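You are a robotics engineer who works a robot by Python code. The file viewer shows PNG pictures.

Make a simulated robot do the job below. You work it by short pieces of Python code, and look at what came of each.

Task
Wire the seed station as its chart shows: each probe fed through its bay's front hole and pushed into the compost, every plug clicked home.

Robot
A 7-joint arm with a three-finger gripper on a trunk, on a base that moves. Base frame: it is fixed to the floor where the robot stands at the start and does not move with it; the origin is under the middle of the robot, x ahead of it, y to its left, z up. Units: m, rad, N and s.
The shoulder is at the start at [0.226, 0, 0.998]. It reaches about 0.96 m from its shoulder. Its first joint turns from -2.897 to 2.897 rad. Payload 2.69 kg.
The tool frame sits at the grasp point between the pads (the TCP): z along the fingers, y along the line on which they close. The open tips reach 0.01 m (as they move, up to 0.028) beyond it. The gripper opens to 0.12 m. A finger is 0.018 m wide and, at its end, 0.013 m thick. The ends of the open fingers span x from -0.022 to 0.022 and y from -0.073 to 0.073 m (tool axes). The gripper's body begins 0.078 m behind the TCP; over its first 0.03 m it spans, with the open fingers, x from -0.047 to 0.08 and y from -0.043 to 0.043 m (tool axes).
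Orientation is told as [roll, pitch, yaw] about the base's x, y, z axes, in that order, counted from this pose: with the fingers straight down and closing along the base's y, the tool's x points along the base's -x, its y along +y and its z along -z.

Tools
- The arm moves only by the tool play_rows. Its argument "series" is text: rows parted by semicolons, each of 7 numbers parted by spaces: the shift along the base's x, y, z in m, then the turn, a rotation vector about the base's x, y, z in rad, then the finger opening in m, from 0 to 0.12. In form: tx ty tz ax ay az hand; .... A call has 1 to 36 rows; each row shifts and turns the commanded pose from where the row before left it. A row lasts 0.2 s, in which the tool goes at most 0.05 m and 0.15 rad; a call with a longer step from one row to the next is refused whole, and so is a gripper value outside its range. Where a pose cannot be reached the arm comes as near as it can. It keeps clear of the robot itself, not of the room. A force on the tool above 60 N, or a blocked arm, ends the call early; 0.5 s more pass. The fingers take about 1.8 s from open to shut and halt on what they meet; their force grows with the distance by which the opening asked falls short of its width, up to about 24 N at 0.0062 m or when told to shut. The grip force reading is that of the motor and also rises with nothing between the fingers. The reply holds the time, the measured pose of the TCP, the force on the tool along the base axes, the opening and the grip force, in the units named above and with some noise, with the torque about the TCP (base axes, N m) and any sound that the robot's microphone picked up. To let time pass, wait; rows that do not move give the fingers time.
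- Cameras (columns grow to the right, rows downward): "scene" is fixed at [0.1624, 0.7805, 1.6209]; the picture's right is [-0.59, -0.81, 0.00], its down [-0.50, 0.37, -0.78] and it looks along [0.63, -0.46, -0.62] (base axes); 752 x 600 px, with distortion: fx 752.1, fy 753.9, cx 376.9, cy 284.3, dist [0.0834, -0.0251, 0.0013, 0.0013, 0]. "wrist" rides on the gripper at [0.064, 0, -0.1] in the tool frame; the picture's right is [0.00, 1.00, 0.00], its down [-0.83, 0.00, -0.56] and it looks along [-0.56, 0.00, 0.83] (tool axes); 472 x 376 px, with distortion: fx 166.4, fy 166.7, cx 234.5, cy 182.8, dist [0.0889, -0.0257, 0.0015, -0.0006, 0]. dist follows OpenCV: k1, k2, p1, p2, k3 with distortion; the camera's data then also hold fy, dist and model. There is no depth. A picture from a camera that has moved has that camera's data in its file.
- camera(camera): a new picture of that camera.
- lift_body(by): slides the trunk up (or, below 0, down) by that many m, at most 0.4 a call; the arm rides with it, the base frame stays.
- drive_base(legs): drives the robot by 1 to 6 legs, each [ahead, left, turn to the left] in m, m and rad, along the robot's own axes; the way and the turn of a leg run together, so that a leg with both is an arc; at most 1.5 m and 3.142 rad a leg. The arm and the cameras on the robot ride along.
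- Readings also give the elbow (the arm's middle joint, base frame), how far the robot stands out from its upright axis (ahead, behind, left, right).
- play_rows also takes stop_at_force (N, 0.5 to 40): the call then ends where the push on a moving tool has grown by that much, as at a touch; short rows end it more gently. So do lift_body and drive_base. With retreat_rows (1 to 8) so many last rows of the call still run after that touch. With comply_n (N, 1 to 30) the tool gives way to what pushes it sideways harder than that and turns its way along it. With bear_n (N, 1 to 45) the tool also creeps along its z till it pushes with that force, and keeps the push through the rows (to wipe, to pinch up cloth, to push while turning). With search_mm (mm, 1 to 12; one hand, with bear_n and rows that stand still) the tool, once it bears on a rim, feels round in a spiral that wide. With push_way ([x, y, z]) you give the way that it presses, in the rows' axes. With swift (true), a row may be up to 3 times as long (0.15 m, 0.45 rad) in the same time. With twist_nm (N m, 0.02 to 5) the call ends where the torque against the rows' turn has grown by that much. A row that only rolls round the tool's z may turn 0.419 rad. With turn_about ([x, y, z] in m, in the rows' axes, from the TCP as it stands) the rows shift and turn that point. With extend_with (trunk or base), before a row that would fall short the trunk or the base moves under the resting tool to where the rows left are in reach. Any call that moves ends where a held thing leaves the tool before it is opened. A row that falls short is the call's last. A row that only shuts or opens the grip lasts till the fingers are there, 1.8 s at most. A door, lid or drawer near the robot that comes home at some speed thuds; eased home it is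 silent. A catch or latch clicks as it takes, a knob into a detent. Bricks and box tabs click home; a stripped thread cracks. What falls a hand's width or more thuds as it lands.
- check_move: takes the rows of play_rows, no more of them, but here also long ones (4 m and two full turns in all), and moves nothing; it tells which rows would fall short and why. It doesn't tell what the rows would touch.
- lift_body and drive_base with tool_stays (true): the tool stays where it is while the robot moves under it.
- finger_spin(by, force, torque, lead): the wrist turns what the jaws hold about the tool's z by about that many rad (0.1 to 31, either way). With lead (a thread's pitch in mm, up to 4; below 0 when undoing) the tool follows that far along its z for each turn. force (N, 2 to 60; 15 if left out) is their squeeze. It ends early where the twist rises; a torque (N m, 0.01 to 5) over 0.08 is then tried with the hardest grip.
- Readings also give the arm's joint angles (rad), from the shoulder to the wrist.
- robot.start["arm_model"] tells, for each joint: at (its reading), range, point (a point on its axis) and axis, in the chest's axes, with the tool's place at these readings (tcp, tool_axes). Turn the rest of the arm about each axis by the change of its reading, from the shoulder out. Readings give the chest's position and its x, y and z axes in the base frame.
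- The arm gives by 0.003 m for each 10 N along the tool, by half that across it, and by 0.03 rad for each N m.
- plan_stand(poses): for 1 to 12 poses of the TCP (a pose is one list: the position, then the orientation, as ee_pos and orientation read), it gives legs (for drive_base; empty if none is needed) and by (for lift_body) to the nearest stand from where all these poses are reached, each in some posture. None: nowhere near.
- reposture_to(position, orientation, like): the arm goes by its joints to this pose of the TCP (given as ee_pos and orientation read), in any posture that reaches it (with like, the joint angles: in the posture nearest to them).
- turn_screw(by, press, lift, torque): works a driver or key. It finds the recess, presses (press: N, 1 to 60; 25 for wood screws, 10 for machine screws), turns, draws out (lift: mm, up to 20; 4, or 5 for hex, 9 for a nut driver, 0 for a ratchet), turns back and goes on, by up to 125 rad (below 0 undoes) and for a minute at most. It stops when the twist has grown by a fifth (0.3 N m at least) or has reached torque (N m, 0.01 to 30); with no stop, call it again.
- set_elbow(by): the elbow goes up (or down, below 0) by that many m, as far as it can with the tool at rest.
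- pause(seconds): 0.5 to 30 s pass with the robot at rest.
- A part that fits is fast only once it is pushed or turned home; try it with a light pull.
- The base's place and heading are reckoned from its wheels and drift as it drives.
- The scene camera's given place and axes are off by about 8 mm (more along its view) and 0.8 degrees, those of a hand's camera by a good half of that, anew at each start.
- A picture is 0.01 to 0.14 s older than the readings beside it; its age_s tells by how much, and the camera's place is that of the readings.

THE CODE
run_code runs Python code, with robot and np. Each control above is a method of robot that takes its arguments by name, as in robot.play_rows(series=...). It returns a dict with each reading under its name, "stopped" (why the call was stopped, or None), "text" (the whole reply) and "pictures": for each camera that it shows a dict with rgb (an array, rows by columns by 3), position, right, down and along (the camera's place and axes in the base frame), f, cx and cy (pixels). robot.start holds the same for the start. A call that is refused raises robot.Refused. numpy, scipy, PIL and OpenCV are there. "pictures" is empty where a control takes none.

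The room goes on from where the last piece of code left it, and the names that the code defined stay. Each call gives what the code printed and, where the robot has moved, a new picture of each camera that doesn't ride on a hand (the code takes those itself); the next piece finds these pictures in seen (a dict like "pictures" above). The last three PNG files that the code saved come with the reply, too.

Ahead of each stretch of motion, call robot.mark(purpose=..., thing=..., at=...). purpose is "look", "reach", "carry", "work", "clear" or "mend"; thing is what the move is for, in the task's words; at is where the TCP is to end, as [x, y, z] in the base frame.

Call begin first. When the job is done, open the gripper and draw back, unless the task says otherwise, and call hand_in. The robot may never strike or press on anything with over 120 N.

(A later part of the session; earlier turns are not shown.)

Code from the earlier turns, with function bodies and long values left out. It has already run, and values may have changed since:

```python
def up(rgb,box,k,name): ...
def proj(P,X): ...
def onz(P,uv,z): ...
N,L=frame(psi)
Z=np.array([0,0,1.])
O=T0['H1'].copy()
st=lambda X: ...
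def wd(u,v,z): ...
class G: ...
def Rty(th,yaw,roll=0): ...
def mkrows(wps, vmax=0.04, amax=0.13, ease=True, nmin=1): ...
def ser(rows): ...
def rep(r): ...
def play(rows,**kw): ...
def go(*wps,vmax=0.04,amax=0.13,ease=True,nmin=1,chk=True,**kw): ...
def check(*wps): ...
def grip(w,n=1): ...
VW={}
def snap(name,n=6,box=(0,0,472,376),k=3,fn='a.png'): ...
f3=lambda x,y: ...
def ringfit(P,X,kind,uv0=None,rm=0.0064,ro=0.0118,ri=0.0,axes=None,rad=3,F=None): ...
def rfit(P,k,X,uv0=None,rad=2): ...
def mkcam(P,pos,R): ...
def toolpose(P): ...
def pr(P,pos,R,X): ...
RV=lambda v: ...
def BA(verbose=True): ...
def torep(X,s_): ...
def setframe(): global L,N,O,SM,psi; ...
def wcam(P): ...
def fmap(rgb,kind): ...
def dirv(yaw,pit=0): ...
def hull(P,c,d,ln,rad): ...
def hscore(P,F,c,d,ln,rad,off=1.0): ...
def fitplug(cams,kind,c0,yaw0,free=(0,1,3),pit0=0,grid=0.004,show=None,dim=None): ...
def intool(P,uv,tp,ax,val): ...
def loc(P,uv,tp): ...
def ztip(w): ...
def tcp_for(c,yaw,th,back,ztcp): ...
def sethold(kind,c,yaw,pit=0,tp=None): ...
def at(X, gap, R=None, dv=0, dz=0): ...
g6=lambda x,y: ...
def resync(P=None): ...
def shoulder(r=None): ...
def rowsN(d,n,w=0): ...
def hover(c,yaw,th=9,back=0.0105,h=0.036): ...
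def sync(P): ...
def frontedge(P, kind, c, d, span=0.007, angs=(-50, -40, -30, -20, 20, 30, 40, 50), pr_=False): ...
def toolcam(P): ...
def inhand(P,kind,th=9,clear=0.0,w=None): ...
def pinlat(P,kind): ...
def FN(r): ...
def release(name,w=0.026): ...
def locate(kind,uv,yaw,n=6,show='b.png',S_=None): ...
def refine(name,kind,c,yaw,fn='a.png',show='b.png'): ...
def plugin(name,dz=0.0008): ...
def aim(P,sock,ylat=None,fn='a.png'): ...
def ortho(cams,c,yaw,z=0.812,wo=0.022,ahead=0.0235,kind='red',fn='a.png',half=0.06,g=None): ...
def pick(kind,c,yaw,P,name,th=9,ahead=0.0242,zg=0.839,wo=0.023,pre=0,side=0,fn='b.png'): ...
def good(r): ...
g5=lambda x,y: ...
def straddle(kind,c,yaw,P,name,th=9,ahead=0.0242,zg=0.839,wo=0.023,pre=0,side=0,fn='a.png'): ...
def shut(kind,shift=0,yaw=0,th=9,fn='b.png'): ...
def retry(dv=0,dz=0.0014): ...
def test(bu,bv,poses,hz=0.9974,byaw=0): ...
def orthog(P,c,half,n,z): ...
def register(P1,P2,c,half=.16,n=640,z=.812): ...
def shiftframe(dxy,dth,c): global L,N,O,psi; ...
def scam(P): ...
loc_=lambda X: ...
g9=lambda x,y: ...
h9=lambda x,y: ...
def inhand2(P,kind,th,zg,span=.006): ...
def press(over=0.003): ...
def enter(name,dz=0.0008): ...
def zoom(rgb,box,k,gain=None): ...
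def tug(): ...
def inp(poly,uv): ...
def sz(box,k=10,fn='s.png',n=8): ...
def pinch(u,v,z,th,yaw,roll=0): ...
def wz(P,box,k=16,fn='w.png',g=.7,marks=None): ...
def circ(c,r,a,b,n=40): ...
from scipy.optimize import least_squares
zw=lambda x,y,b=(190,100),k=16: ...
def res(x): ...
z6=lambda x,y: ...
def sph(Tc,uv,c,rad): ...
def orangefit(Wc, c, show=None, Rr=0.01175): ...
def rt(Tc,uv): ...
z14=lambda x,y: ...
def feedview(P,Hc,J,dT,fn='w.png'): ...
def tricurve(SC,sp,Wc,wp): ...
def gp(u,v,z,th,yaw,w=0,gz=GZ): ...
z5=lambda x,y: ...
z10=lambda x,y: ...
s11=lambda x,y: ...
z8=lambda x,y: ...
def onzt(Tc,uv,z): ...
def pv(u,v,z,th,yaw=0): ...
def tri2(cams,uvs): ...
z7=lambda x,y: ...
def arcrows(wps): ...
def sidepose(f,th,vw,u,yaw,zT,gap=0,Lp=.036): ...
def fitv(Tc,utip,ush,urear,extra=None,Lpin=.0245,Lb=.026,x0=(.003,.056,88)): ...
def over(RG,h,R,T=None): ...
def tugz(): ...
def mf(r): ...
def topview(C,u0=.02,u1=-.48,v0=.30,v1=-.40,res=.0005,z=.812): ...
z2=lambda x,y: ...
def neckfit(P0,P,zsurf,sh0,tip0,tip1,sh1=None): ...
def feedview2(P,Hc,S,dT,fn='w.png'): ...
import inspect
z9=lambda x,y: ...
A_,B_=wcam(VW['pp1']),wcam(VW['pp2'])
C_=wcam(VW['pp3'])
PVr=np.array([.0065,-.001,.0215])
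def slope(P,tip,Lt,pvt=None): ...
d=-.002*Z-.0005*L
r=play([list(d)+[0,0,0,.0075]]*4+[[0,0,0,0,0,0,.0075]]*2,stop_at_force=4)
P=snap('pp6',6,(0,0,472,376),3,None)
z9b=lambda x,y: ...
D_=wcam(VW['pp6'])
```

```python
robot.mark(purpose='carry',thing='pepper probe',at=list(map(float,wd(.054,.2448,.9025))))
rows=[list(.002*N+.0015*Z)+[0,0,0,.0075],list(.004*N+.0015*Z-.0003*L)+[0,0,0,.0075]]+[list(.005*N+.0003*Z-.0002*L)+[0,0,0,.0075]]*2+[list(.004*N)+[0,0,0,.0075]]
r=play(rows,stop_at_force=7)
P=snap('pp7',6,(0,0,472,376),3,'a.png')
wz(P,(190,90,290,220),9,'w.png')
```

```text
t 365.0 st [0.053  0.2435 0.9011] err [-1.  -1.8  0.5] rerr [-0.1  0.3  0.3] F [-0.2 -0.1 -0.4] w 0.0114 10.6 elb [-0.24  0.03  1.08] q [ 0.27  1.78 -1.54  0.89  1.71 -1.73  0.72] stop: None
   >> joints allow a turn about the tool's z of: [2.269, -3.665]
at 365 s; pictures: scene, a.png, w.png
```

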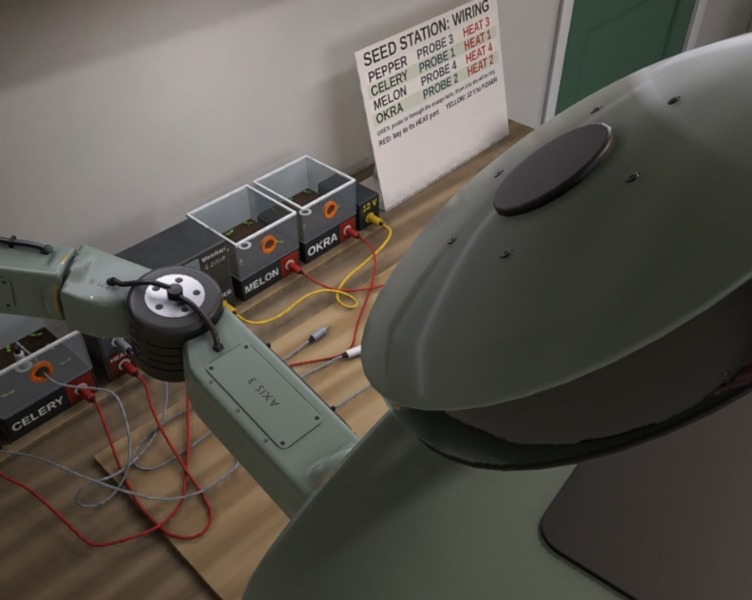

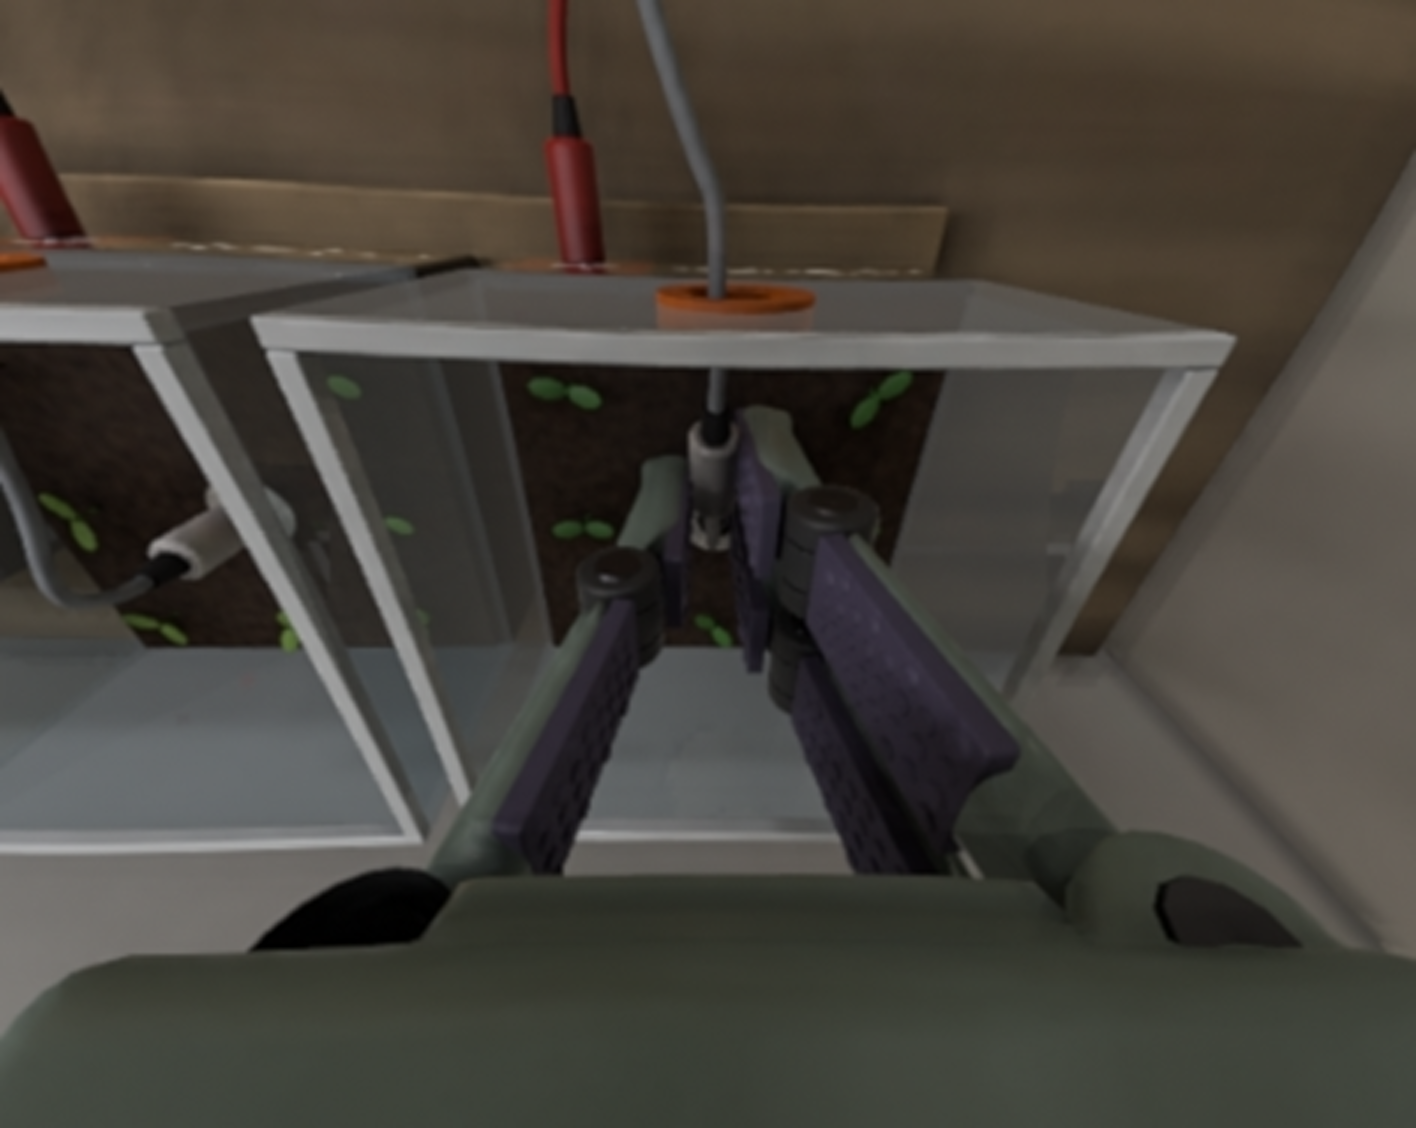

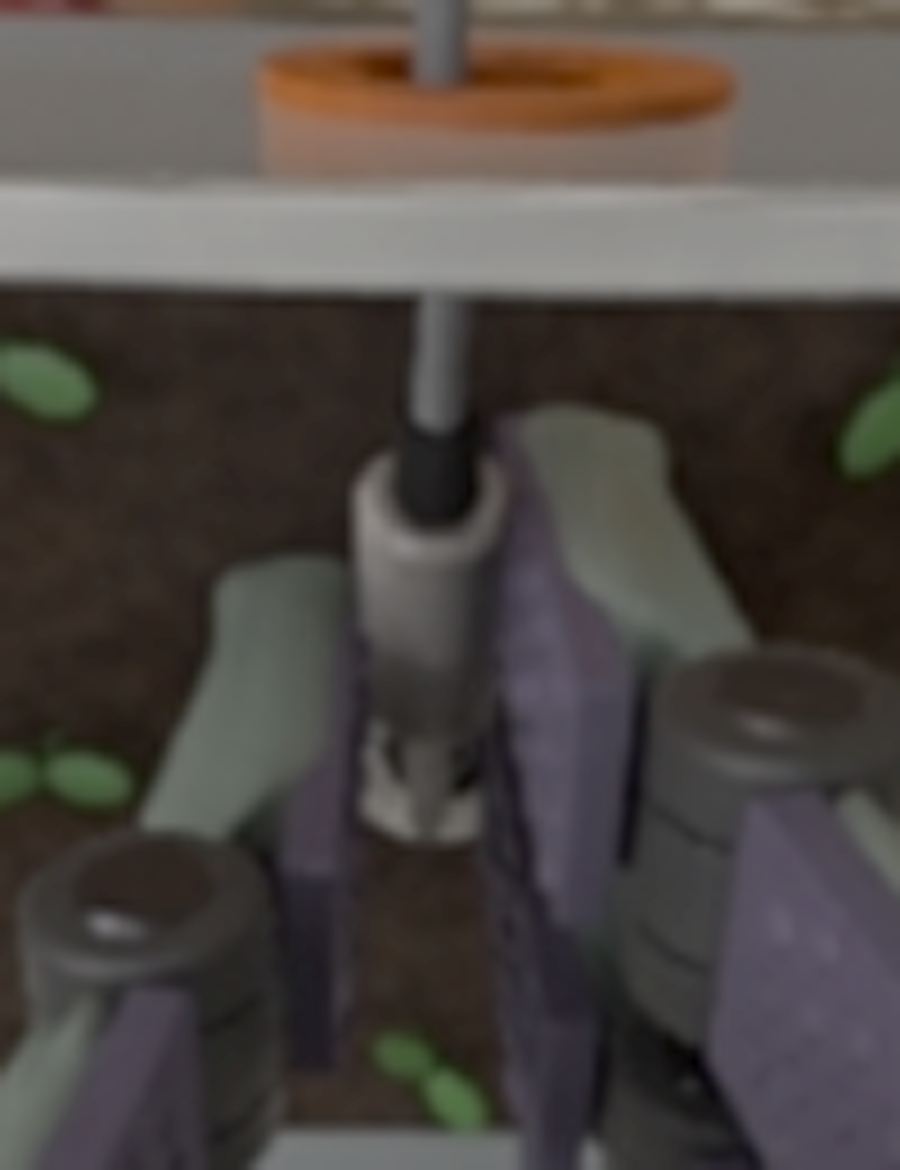

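```python
z9c=lambda x,y:zw(x,y,(190,90),9)
def fitg(P,tip,sh,rtop,rbot=None,x0=(-.026,.034,22),pvt=None,Lpin=.0262,Lb=.026,rb=.0059,wp=500):
    Tc=toolcam(P)
    def model(x):
        g=np.radians(x[2]);d=np.array([-np.cos(g),0,np.sin(g)]);n=-np.array([np.sin(g),0,np.cos(g)]);T=np.array([x[0],0,x[1]])
        return T,d,n,np.array([T,T-d*Lpin+n*rb,T-d*(Lpin+Lb)+n*rb,T-d*(Lpin+Lb)-n*rb])
    def res(x):
        T,d,n,X=model(x);q=proj(Tc,X)[:,1];r=[q[i]-m[1] for i,m in enumerate([tip,sh,rtop,rbot]) if m is not None]
        if pvt is not None: r.append(wp*((pvt-T)@n))
        return r
    o=least_squares(res,x0,x_scale=[.001,.001,1]);T,d,n,X=model(o.x)
    o_,d_=rt(Tc,tip);T[1]=(o_+d_*(T[2]-o_[2])/d_[2])[1]
    p_,R_=toolpose(P)
    print('T',(T*1e3).round(1),'gamma',o.x[2].round(1),'L from pivot',round((T-PVr)@d*1e3,1),'off',round((PVr-T)@n*1e3,1),'res',np.round(o.fun,2),'tip',st(p_+R_@T));return T,d
P=VW['pp7']
fitg(P,z9c(428,843),z9c(428,735),z9c(428,565),z9c(428,448))
T,d=fitg(P,z9c(428,843),z9c(428,735),z9c(428,565),z9c(428,448),pvt=PVr)
print('ring',st(onz(wcam(P),z9c(422,757),.8618)))
```

```text
T [-30.8   0.7  43.4] gamma 25.0 L from pivot 43.1 off 4.1 res [-0.68  1.11 -0.81  0.38] tip [0.0831 0.2433 0.8584]
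T [-28.2   0.6  39.5] gamma 26.5 L from pivot 39.0 off 0.6 res [-0.72  1.49 -0.5  -0.15  0.32] tip [0.0805 0.2431 0.8623]
ring [0.0708 0.2422 0.8618]
at 365 s; pictures: none, as the robot has not moved
```

```python
G.T=np.array([-.027,.0005,.037]);RG=np.array([.0703,.2437,.8618])
R=Rty(-11.5,0);wp=over(RG,.006,R)
print(st(wp[0]),check((wp[0],R,.0075)) if 0 else '')
robot.mark(purpose='carry',thing='pepper probe',at=list(map(float,wp[0])))
R1=Rty(-4,0);mid=wd(.078,.2440,.869)-R1@G.T
go((mid,R1,.0075),(wp[0],R,.0075),vmax=.008,amax=.05,stop_at_force=5)
P=snap('pp8',6,(0,0,472,376),3,'a.png')
wz(P,(190,90,290,220),9,'w.png')
```

```text
[0.0488 0.243  0.9094] 
t 366.7 st [0.0462 0.2409 0.9092] err [-2.1 -2.5 -0.2] rerr [ 0.1 -0.1  0.2] F [-1.6  0.4 -0.8] w 0.0114 10.2 elb [-0.24  0.11  1.07] q [ 0.05  1.77 -1.55  0.43  1.73 -1.94  0.5 ] stop: None
   >> joints allow a turn about the tool's z of: [2.443, -3.491]
at 367 s; pictures: scene, a.png, w.png
```

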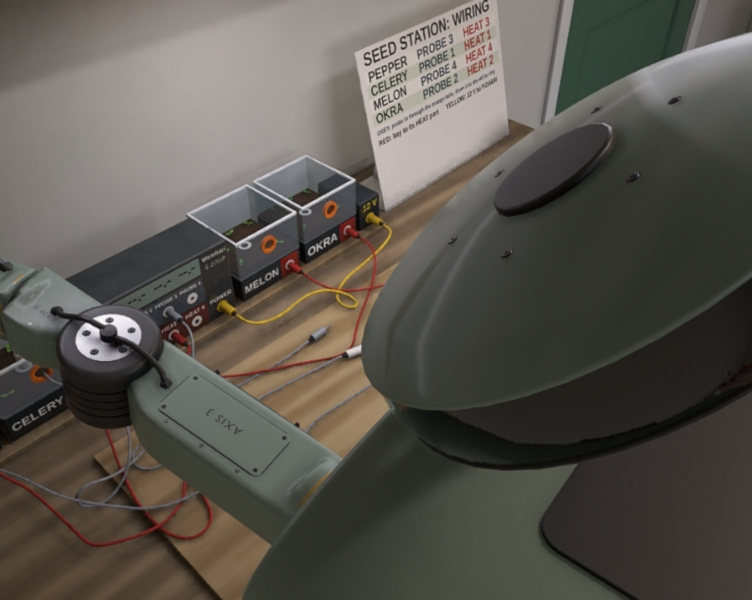

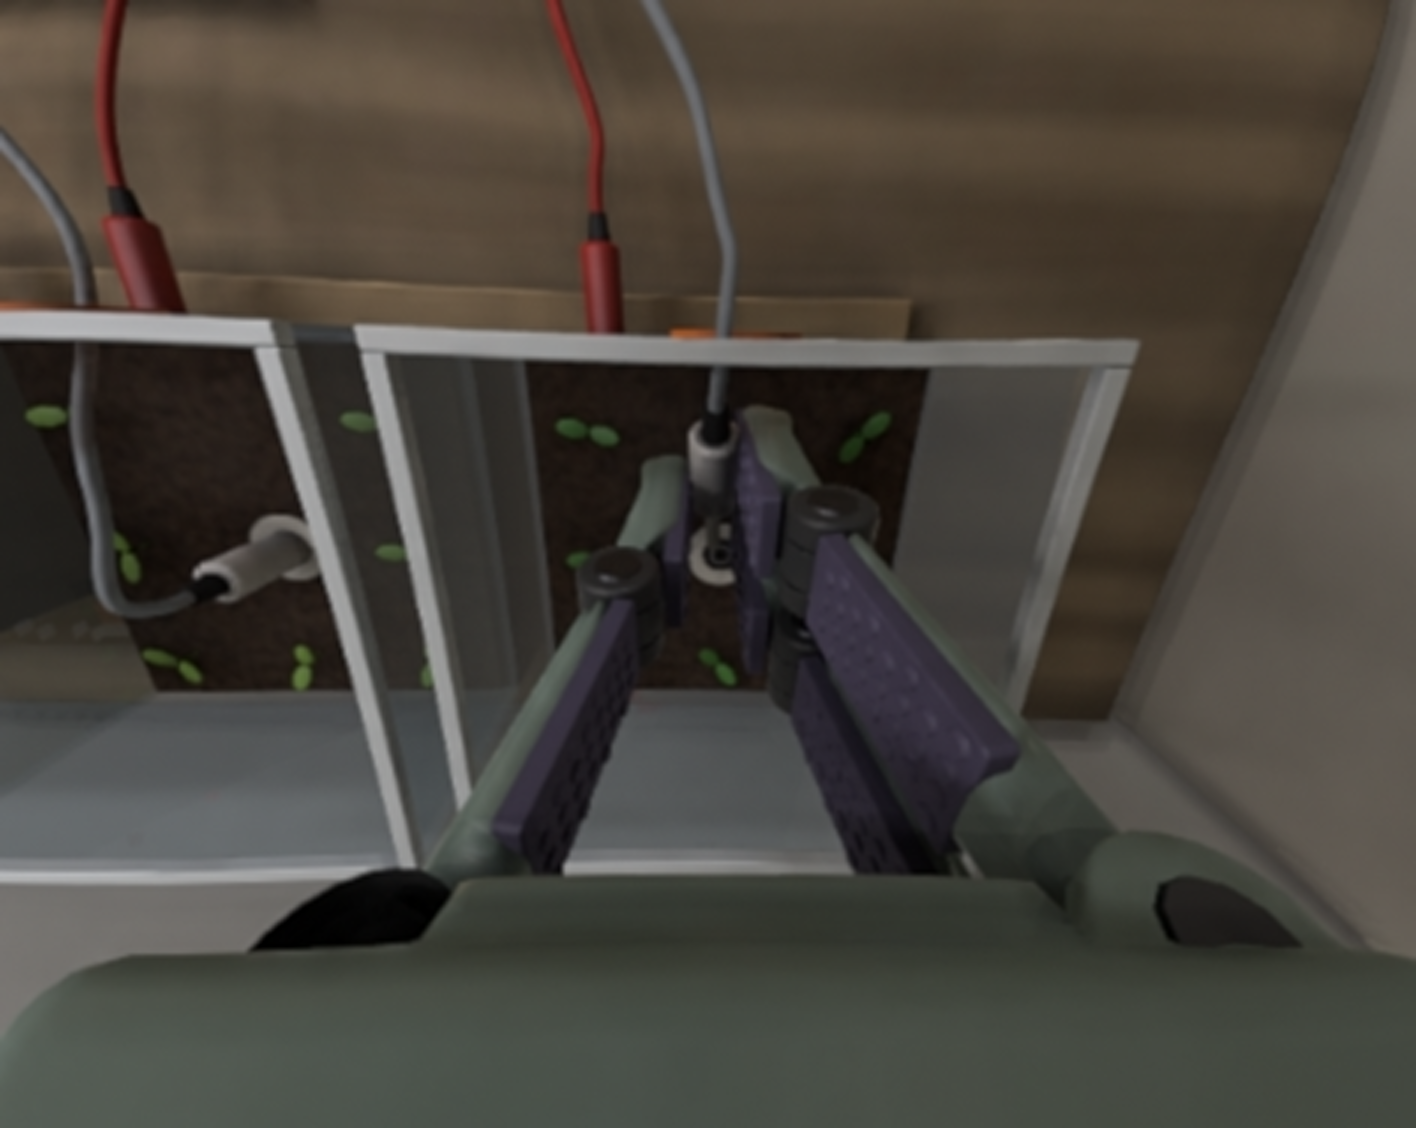

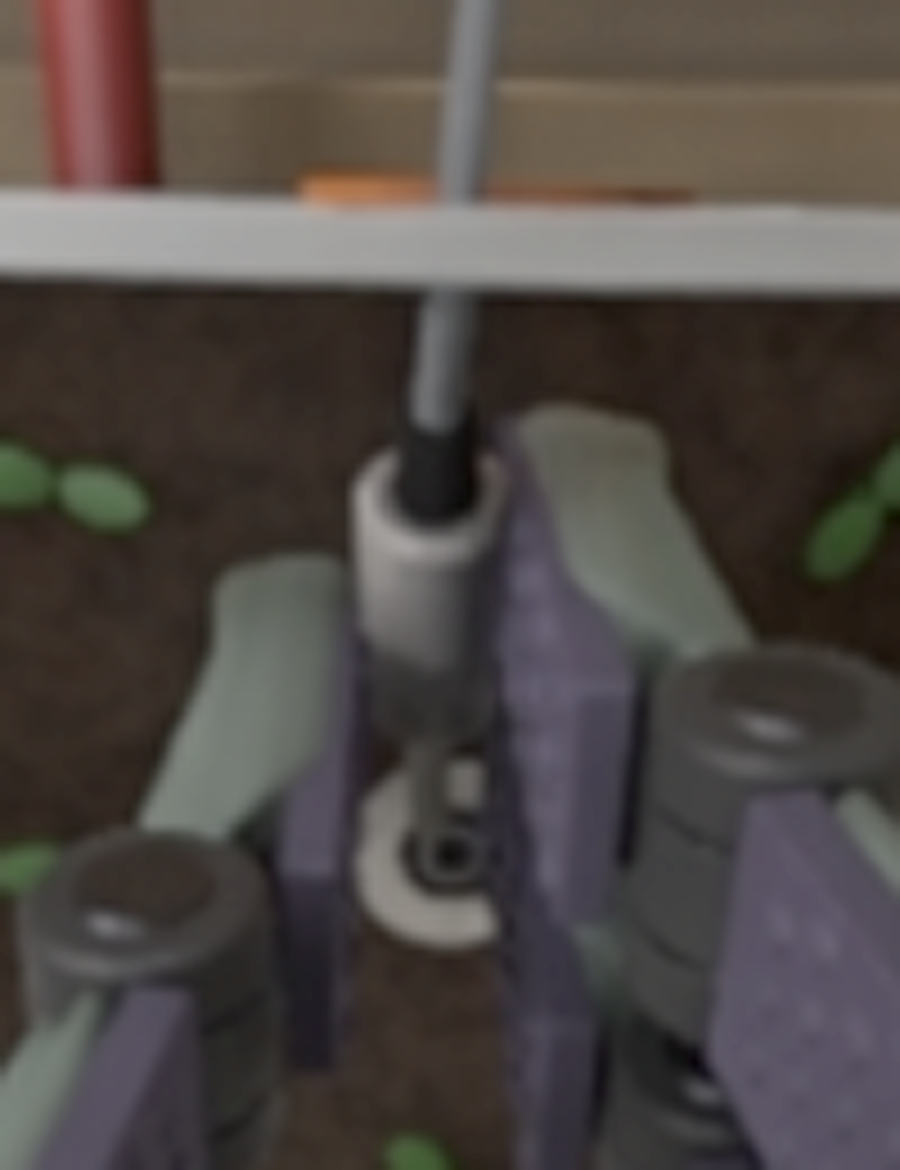

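```python
rd=G.R@(G.T-G.mp);rd/=np.linalg.norm(rd)
robot.mark(purpose='work',thing='pepper probe',at=list(map(float,wd(.051,.2434,.901))))
c=.0025*L+.0013*N
rows=[list(c*.6+rd*.001)+[0,0,0,.0075],list(c*.4+rd*.0015)+[0,0,0,.0075]]+[list(rd*.0012)+[0,0,0,.0075]]*9
r=play(rows,stop_at_force=2.5)
P=snap('pp9',6,(0,0,472,376),3,None)
wz(P,(215,145,260,205),18,'w.png',g=.55);p_,R_=toolpose(P);print('tip',st(p_+R_@G.T))
```

```text
t 368.5 st [0.0499 0.2438 0.9061] err [0. 0. 0.] rerr [0. 0. 0.] F [-1.7 -0.4  0.5] w 0.0114 10.5 elb [-0.24  0.12  1.07] q [ 0.02  1.76 -1.56  0.37  1.72 -1.94  0.47] stop: stopped in row 6: the force on the tool changed by as much as was asked; the commanded pose now lies on the row's line, as far along as the tool got
   >> joints allow a turn about the tool's z of: [2.618, -3.491]
   >> stopped in row 6: the force on the tool changed by as much as was asked; the commanded pose now lies on the row's line, as far along as the tool got
tip [0.0682 0.2433 0.8649]
at 369 s; pictures: scene, w.png
```

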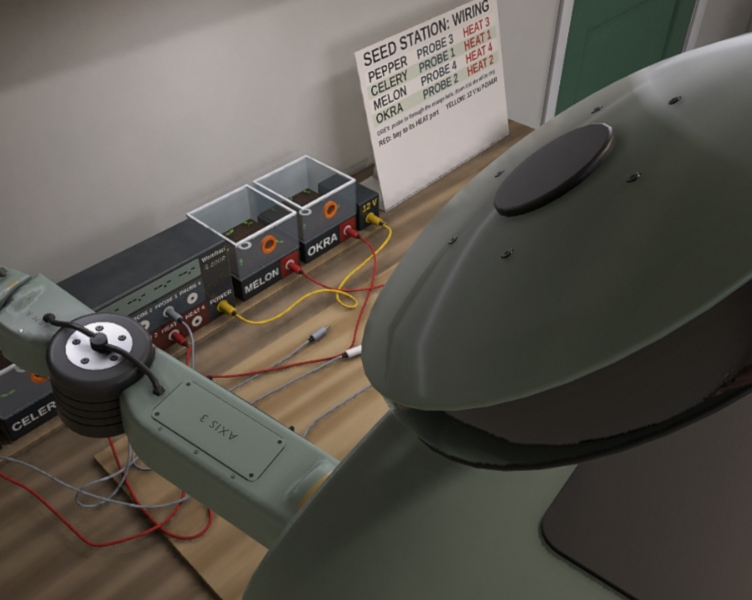

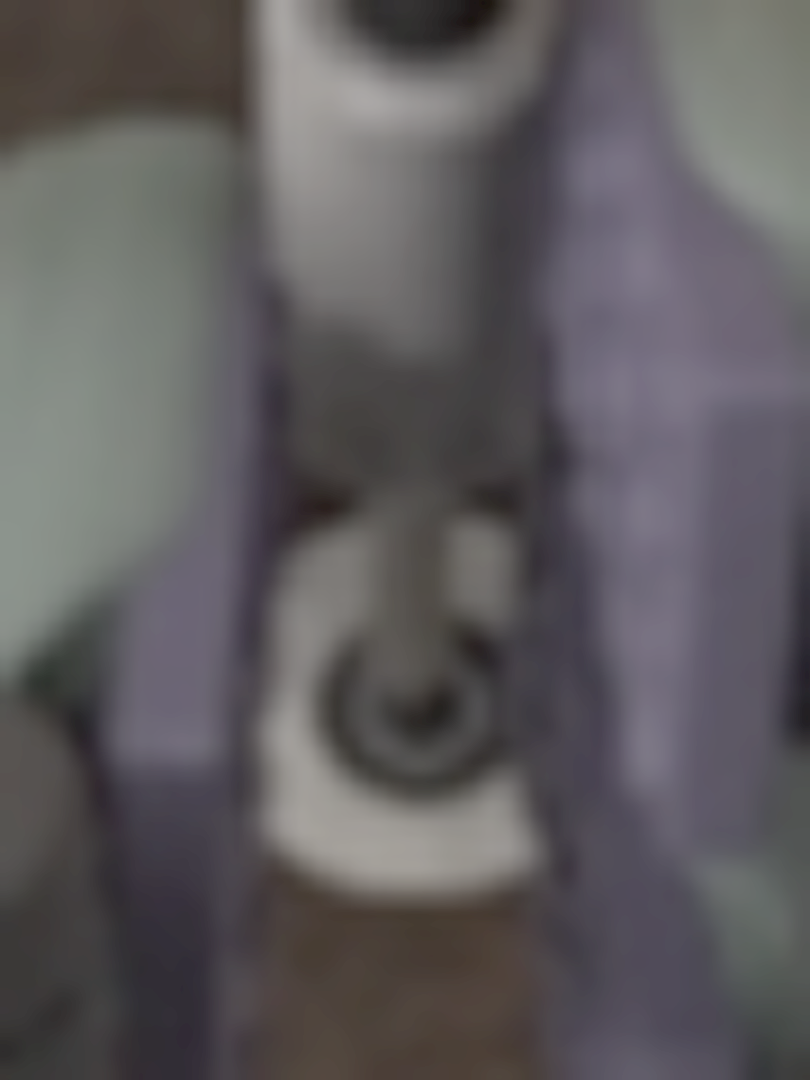

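```python
d=(.6*N-.8*Z)*.001
r=play([list(d)+[0,0,0,.0075]]*4+[[0,0,0,0,0,0,.0075]]*3,stop_at_force=5)
P=snap('pp10',6,(0,0,472,376),3,None)
wz(P,(215,145,260,205),18,'w.png',g=.55);p_,R_=toolpose(P);print('tip',st(p_+R_@G.T));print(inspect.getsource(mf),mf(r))
```

```text
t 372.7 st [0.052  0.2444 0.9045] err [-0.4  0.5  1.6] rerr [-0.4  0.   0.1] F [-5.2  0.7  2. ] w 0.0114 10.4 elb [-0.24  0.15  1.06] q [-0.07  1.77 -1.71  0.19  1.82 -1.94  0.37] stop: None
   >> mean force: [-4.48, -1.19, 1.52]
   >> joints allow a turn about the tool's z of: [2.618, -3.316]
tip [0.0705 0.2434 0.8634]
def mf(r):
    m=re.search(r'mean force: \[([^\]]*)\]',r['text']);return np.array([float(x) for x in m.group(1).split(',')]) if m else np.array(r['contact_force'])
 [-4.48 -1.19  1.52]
at 373 s; pictures: scene, w.png
```

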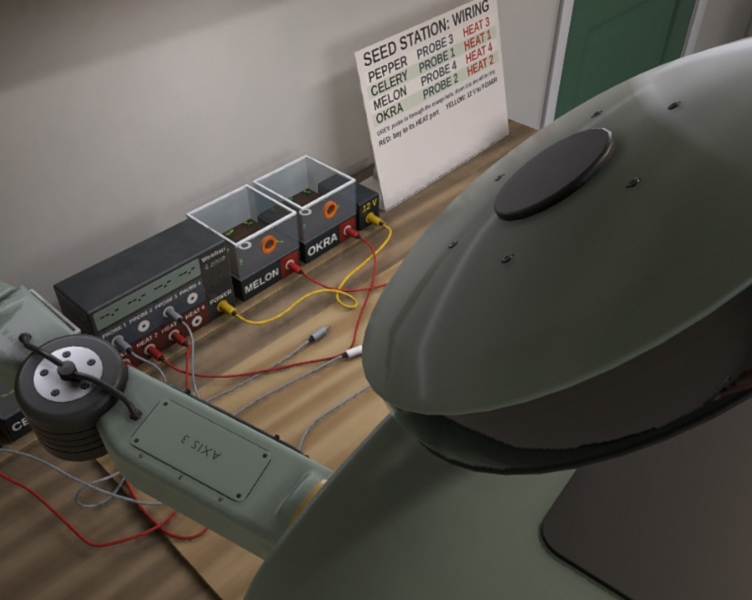

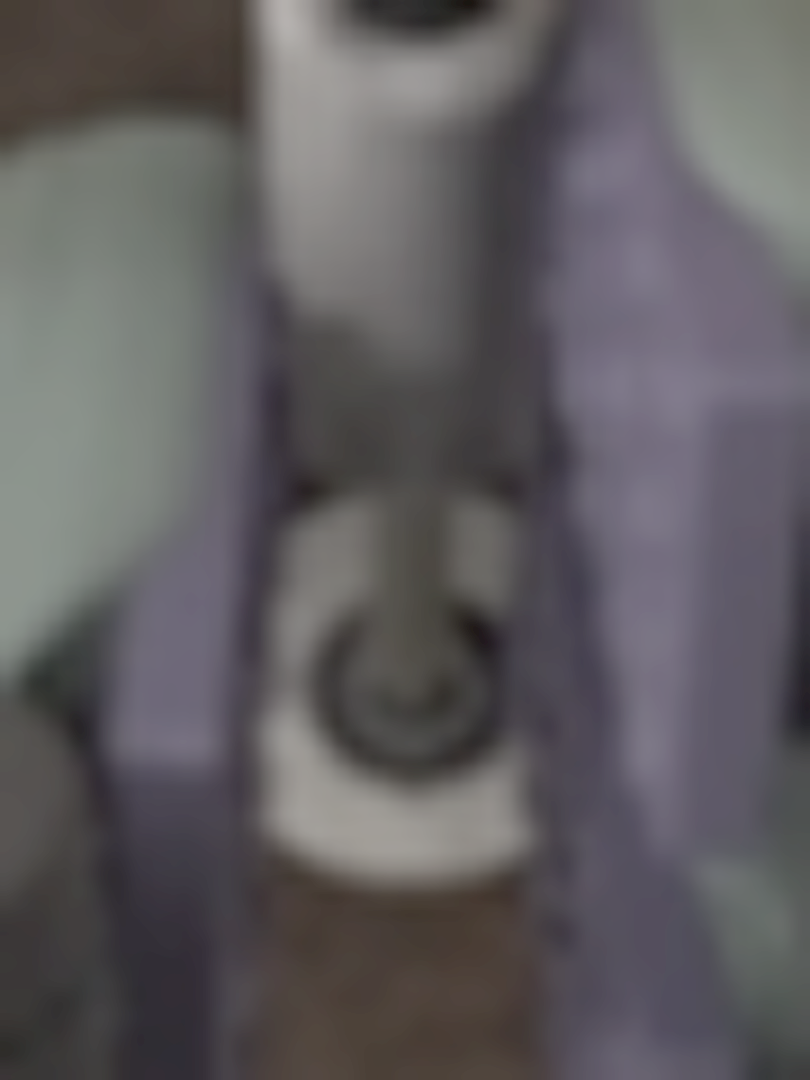

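```python
def vault(tip,f0,f1,th0,th1,dr,n,w,yaw=0):
    pv0=st(G.p+G.R@PVr);pv0=np.array([(G.p+G.R@PVr-O)@N,(G.p+G.R@PVr-O)@L,(G.p+G.R@PVr)[2]])
    a=pv0-np.array(tip);r0=np.hypot(a[0],a[2]);fa=np.degrees(np.arctan2(a[2],-a[0]));print('radius',round(r0,4),'phi',round(fa,1))
    f0=fa if f0 is None else f0
    wps=[]
    for s in np.linspace(0,1,n+1)[1:]:
        f=np.radians(f0+(f1-f0)*s);rr=r0+dr*s;R=Rty(th0+(th1-th0)*s,yaw)
        wps.append((wd(tip[0]-rr*np.cos(f),pv0[1],tip[2]+rr*np.sin(f))-R@PVr,R,w))
    return wps
TIP=(.0715,.2436,.8605)
wps=vault(TIP,None,53,-11.5,-7,-.0015,6,.0075)
robot.mark(purpose='work',thing='pepper probe',at=list(map(float,wps[-1][0])))
r=play(np.r_[arcrows(wps),[[0,0,0,0,0,0,.0075]]*2],stop_at_force=7)
P=snap('pp11',6,(0,0,472,376),3,None)
wz(P,(215,135,260,205),16,'w.png',g=.55)
```

```text
radius 0.0375 phi 37.1
t 374.8 st [0.0569 0.2444 0.9112] err [-2.1  0.2  1.4] rerr [-0.5  0.4  0. ] F [-8.8  0.   2.6] w 0.0114 10.5 elb [-0.24  0.11  1.08] q [ 0.07  1.82 -1.73  0.5   1.89 -1.84  0.52] stop: None
   >> mean force: [-9.16, -1.37, 2.55]
   >> joints allow a turn about the tool's z of: [2.443, -3.491]
at 375 s; pictures: scene, w.png
```

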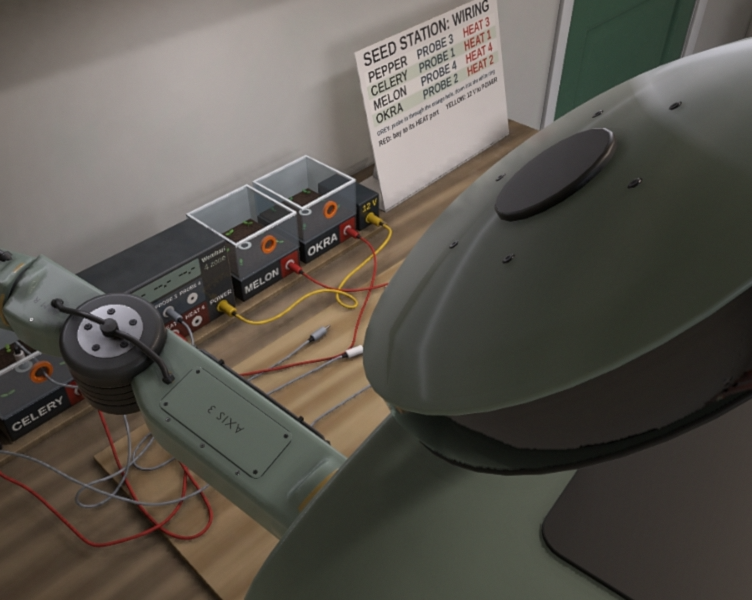

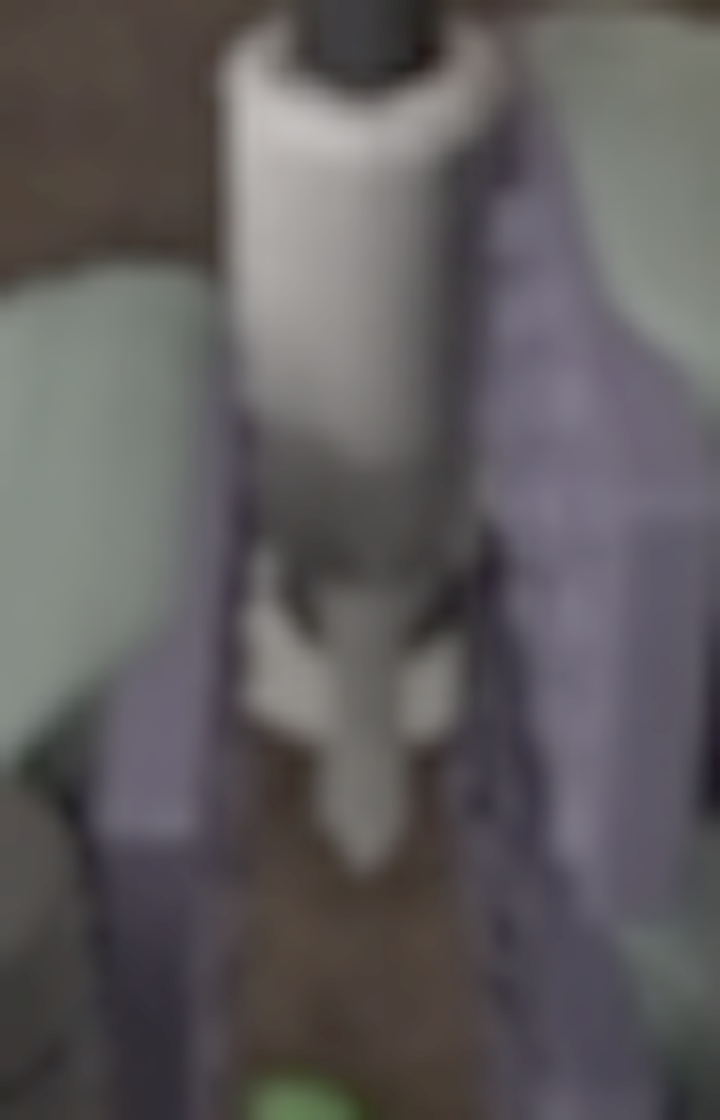

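```python
up(P['rgb'],(0,0,472,376),3,'a.png')
wz(P,(190,60,290,190),9,'w.png')
S_=sz((0,330,330,580),4,'s.png')
```

```text
at 375 s; pictures: a.png, w.png, s.png
```

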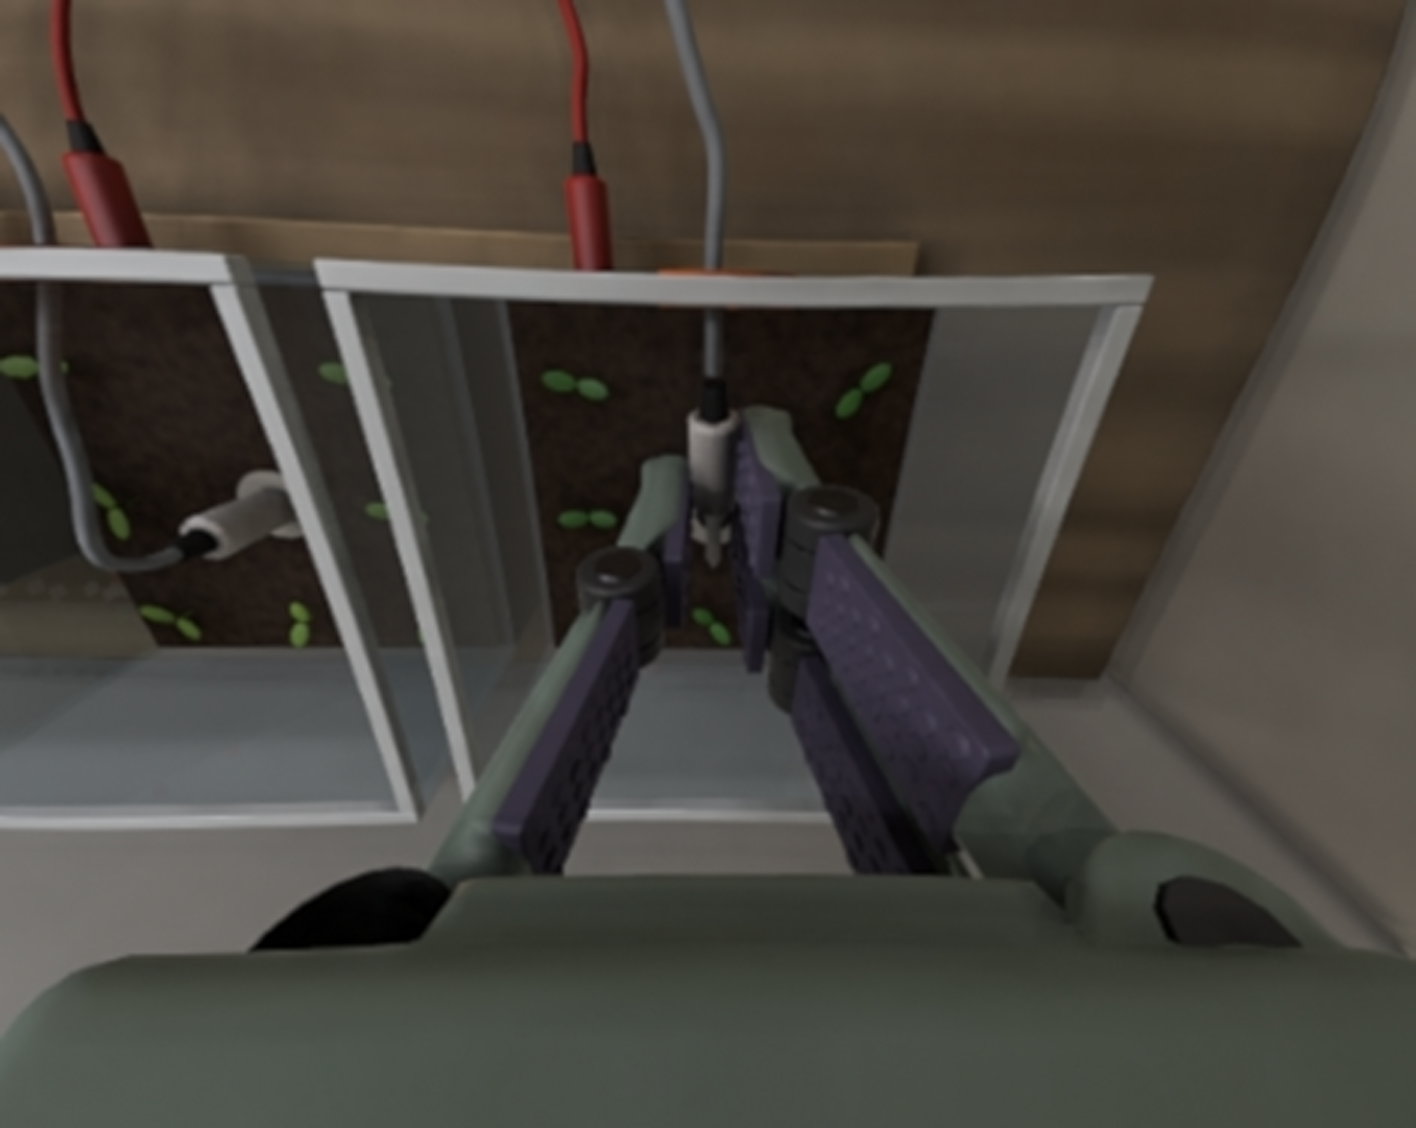

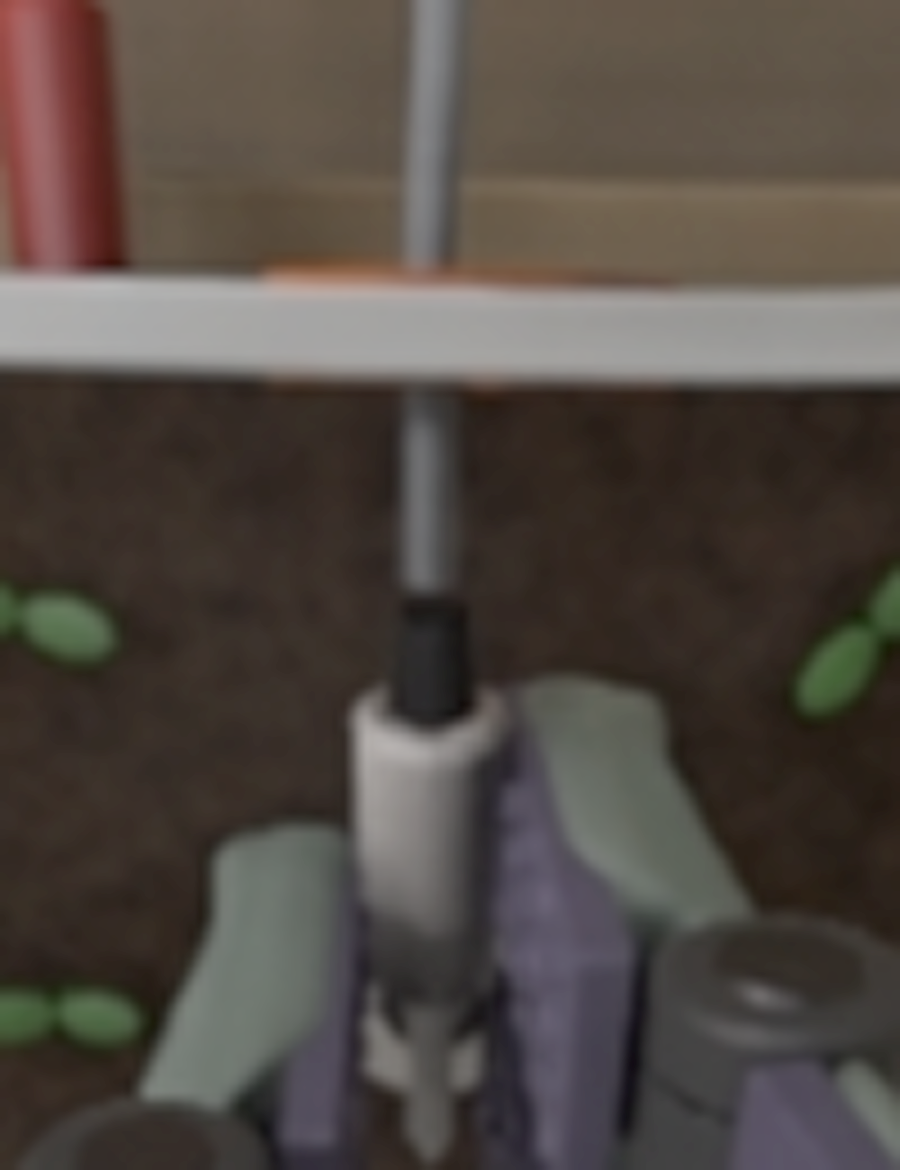

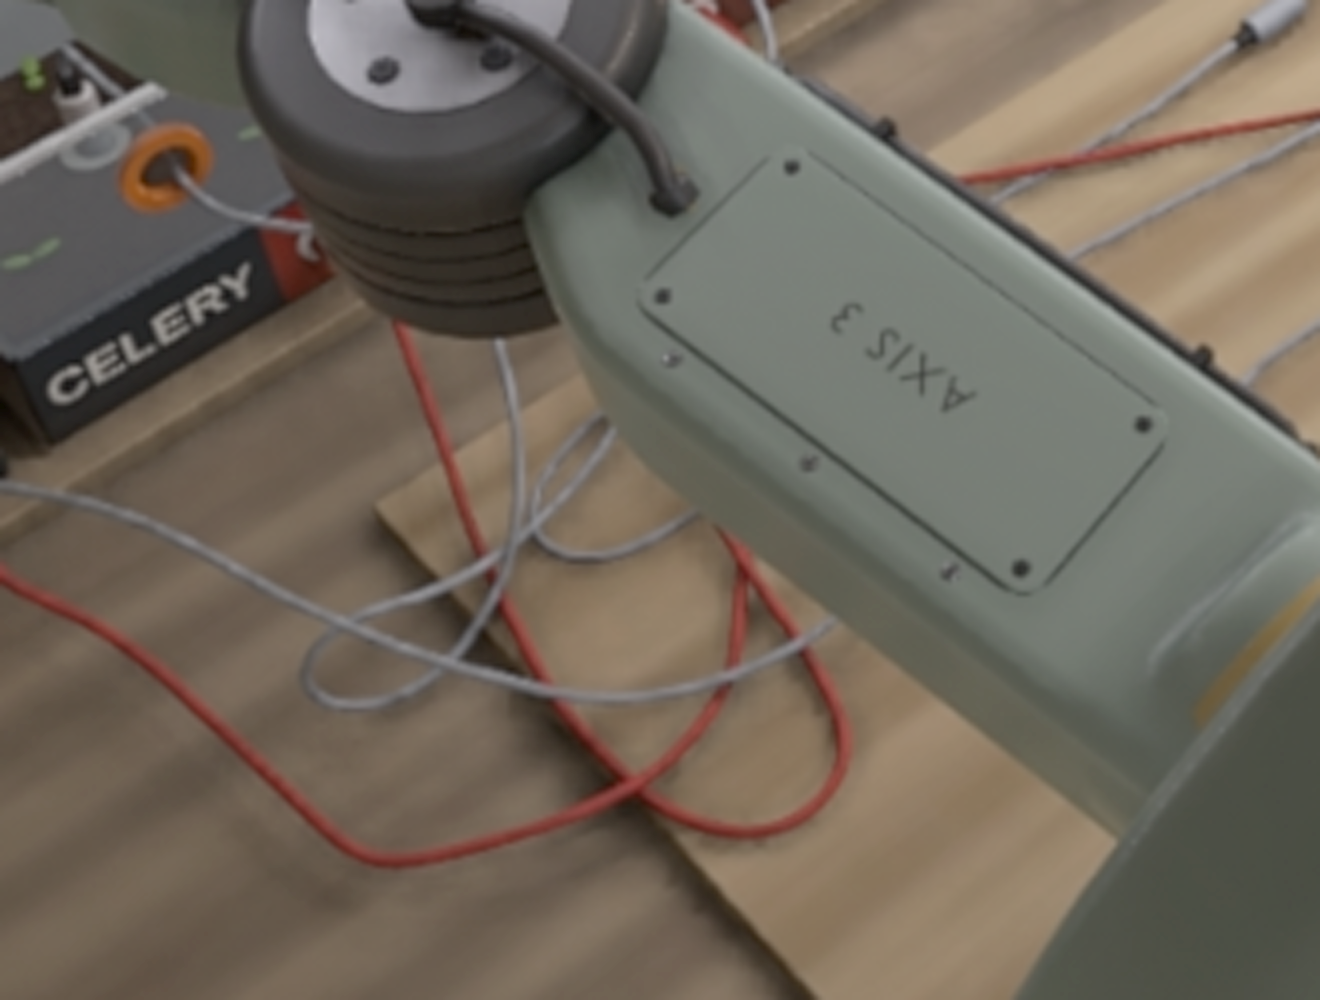

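```python
z9d=lambda x,y:zw(x,y,(190,60),9)
for pvt in (None,PVr):
    T,d=fitg(P,z9d(428,1163),z9d(428,1008),z9d(428,765),z9d(428,685),pvt=pvt,x0=(-.028,.028,10))
    p_,R_=toolpose(P);dw=R_@d;tp=p_+R_@T
    print('phi',np.degrees(np.arcsin(-dw[2])).round(1),'relief end',st(tp-dw*.0605),'at u=.002',st(tp-dw*((tp-O)@N-.002)/(dw@N)))
E_=wcam(P);print('cam',st(E_['position']))
print('ring ends',st(onz(E_,z9d(265,268),.898)),st(onz(E_,z9d(675,287),.898)),'cable',st(onz(E_,z9d(430,270),.903)))
# cable outside, from the views with the neck in them
for k in ('pp7','pp8'):
    T,d=fitg(VW[k],z9c(428,843),z9c(428,735),z9c(428,565),z9c(428,448),pvt=PVr)
    p_,R_=toolpose(VW[k]);dw=R_@d;tp=p_+R_@T;print(k,'relief end',st(tp-dw*.0605),'at u=.002',st(tp-dw*((tp-O)@N-.002)/(dw@N)))
```

```text
T [-31.1   0.5  33.4] gamma 11.2 L from pivot 39.2 off 4.3 res [-0.23  0.37 -0.3   0.16] tip [0.0831 0.2441 0.8744]
phi 18.7 relief end [0.0258 0.2441 0.8939] at u=.002 [0.002  0.2442 0.9019]
T [-29.    0.4  30.4] gamma 13.1 L from pivot 36.7 off 0.7 res [-0.21  0.82 -0.07 -0.42  0.34] tip [0.0814 0.244  0.8777]
phi 20.6 relief end [0.0248 0.2441 0.8989] at u=.002 [0.002  0.2441 0.9074]
cam [0.0082 0.2402 1.016 ]
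ring ends [0.0025 0.2311 0.898 ] [0.0033 0.2589 0.898 ] cable [0.0027 0.2421 0.903 ]
T [-28.2   0.6  39.5] gamma 26.5 L from pivot 39.0 off 0.6 res [-0.72  1.49 -0.5  -0.15  0.32] tip [0.0805 0.2431 0.8623]
pp7 relief end [0.0264 0.2429 0.8895] at u=.002 [0.002  0.2428 0.9018]
T [-28.2   0.6  39.5] gamma 26.5 L from pivot 39.0 off 0.6 res [-0.72  1.49 -0.5  -0.15  0.32] tip [0.0663 0.2413 0.8658]
pp8 relief end [0.0185 0.2411 0.9029] at u=.002 [0.002  0.2411 0.9157]
at 375 s; pictures: none, as the robot has not moved
```

```python
p_,R_=toolpose(P);pv0=p_+R_@PVr;print('pivot',st(pv0))
R=Rty(0,0);t1=pv0-.004*N-G.R@PVr;t2=pv0-.0045*N+.001*L-.001*Z-R@PVr
robot.mark(purpose='mend',thing='pepper probe',at=list(map(float,t2)))
go((t1,G.R,.0075),(t2,R,.0075),vmax=.005,amax=.04)
P=snap('pp12',6,(0,0,472,376),3,None)
wz(P,(190,60,290,190),9,'w.png');p_,R_=toolpose(P);print('pivot',st(p_+R_@PVr))
```

```text
pivot [0.0474 0.2427 0.8912]
t 377.2 st [0.0493 0.2453 0.9117] err [-0.2  0.6  0. ] rerr [-0.3 -0.1 -0. ] F [ 0.1 -0.  -0.4] w 0.0114 10.2 elb [-0.24  0.04  1.1 ] q [ 0.27  1.87 -1.68  0.91  1.87 -1.67  0.72] stop: None
   >> joints allow a turn about the tool's z of: [2.269, -3.665]
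pivot [0.0426 0.2436 0.89  ]
at 377 s; pictures: scene, w.png
```

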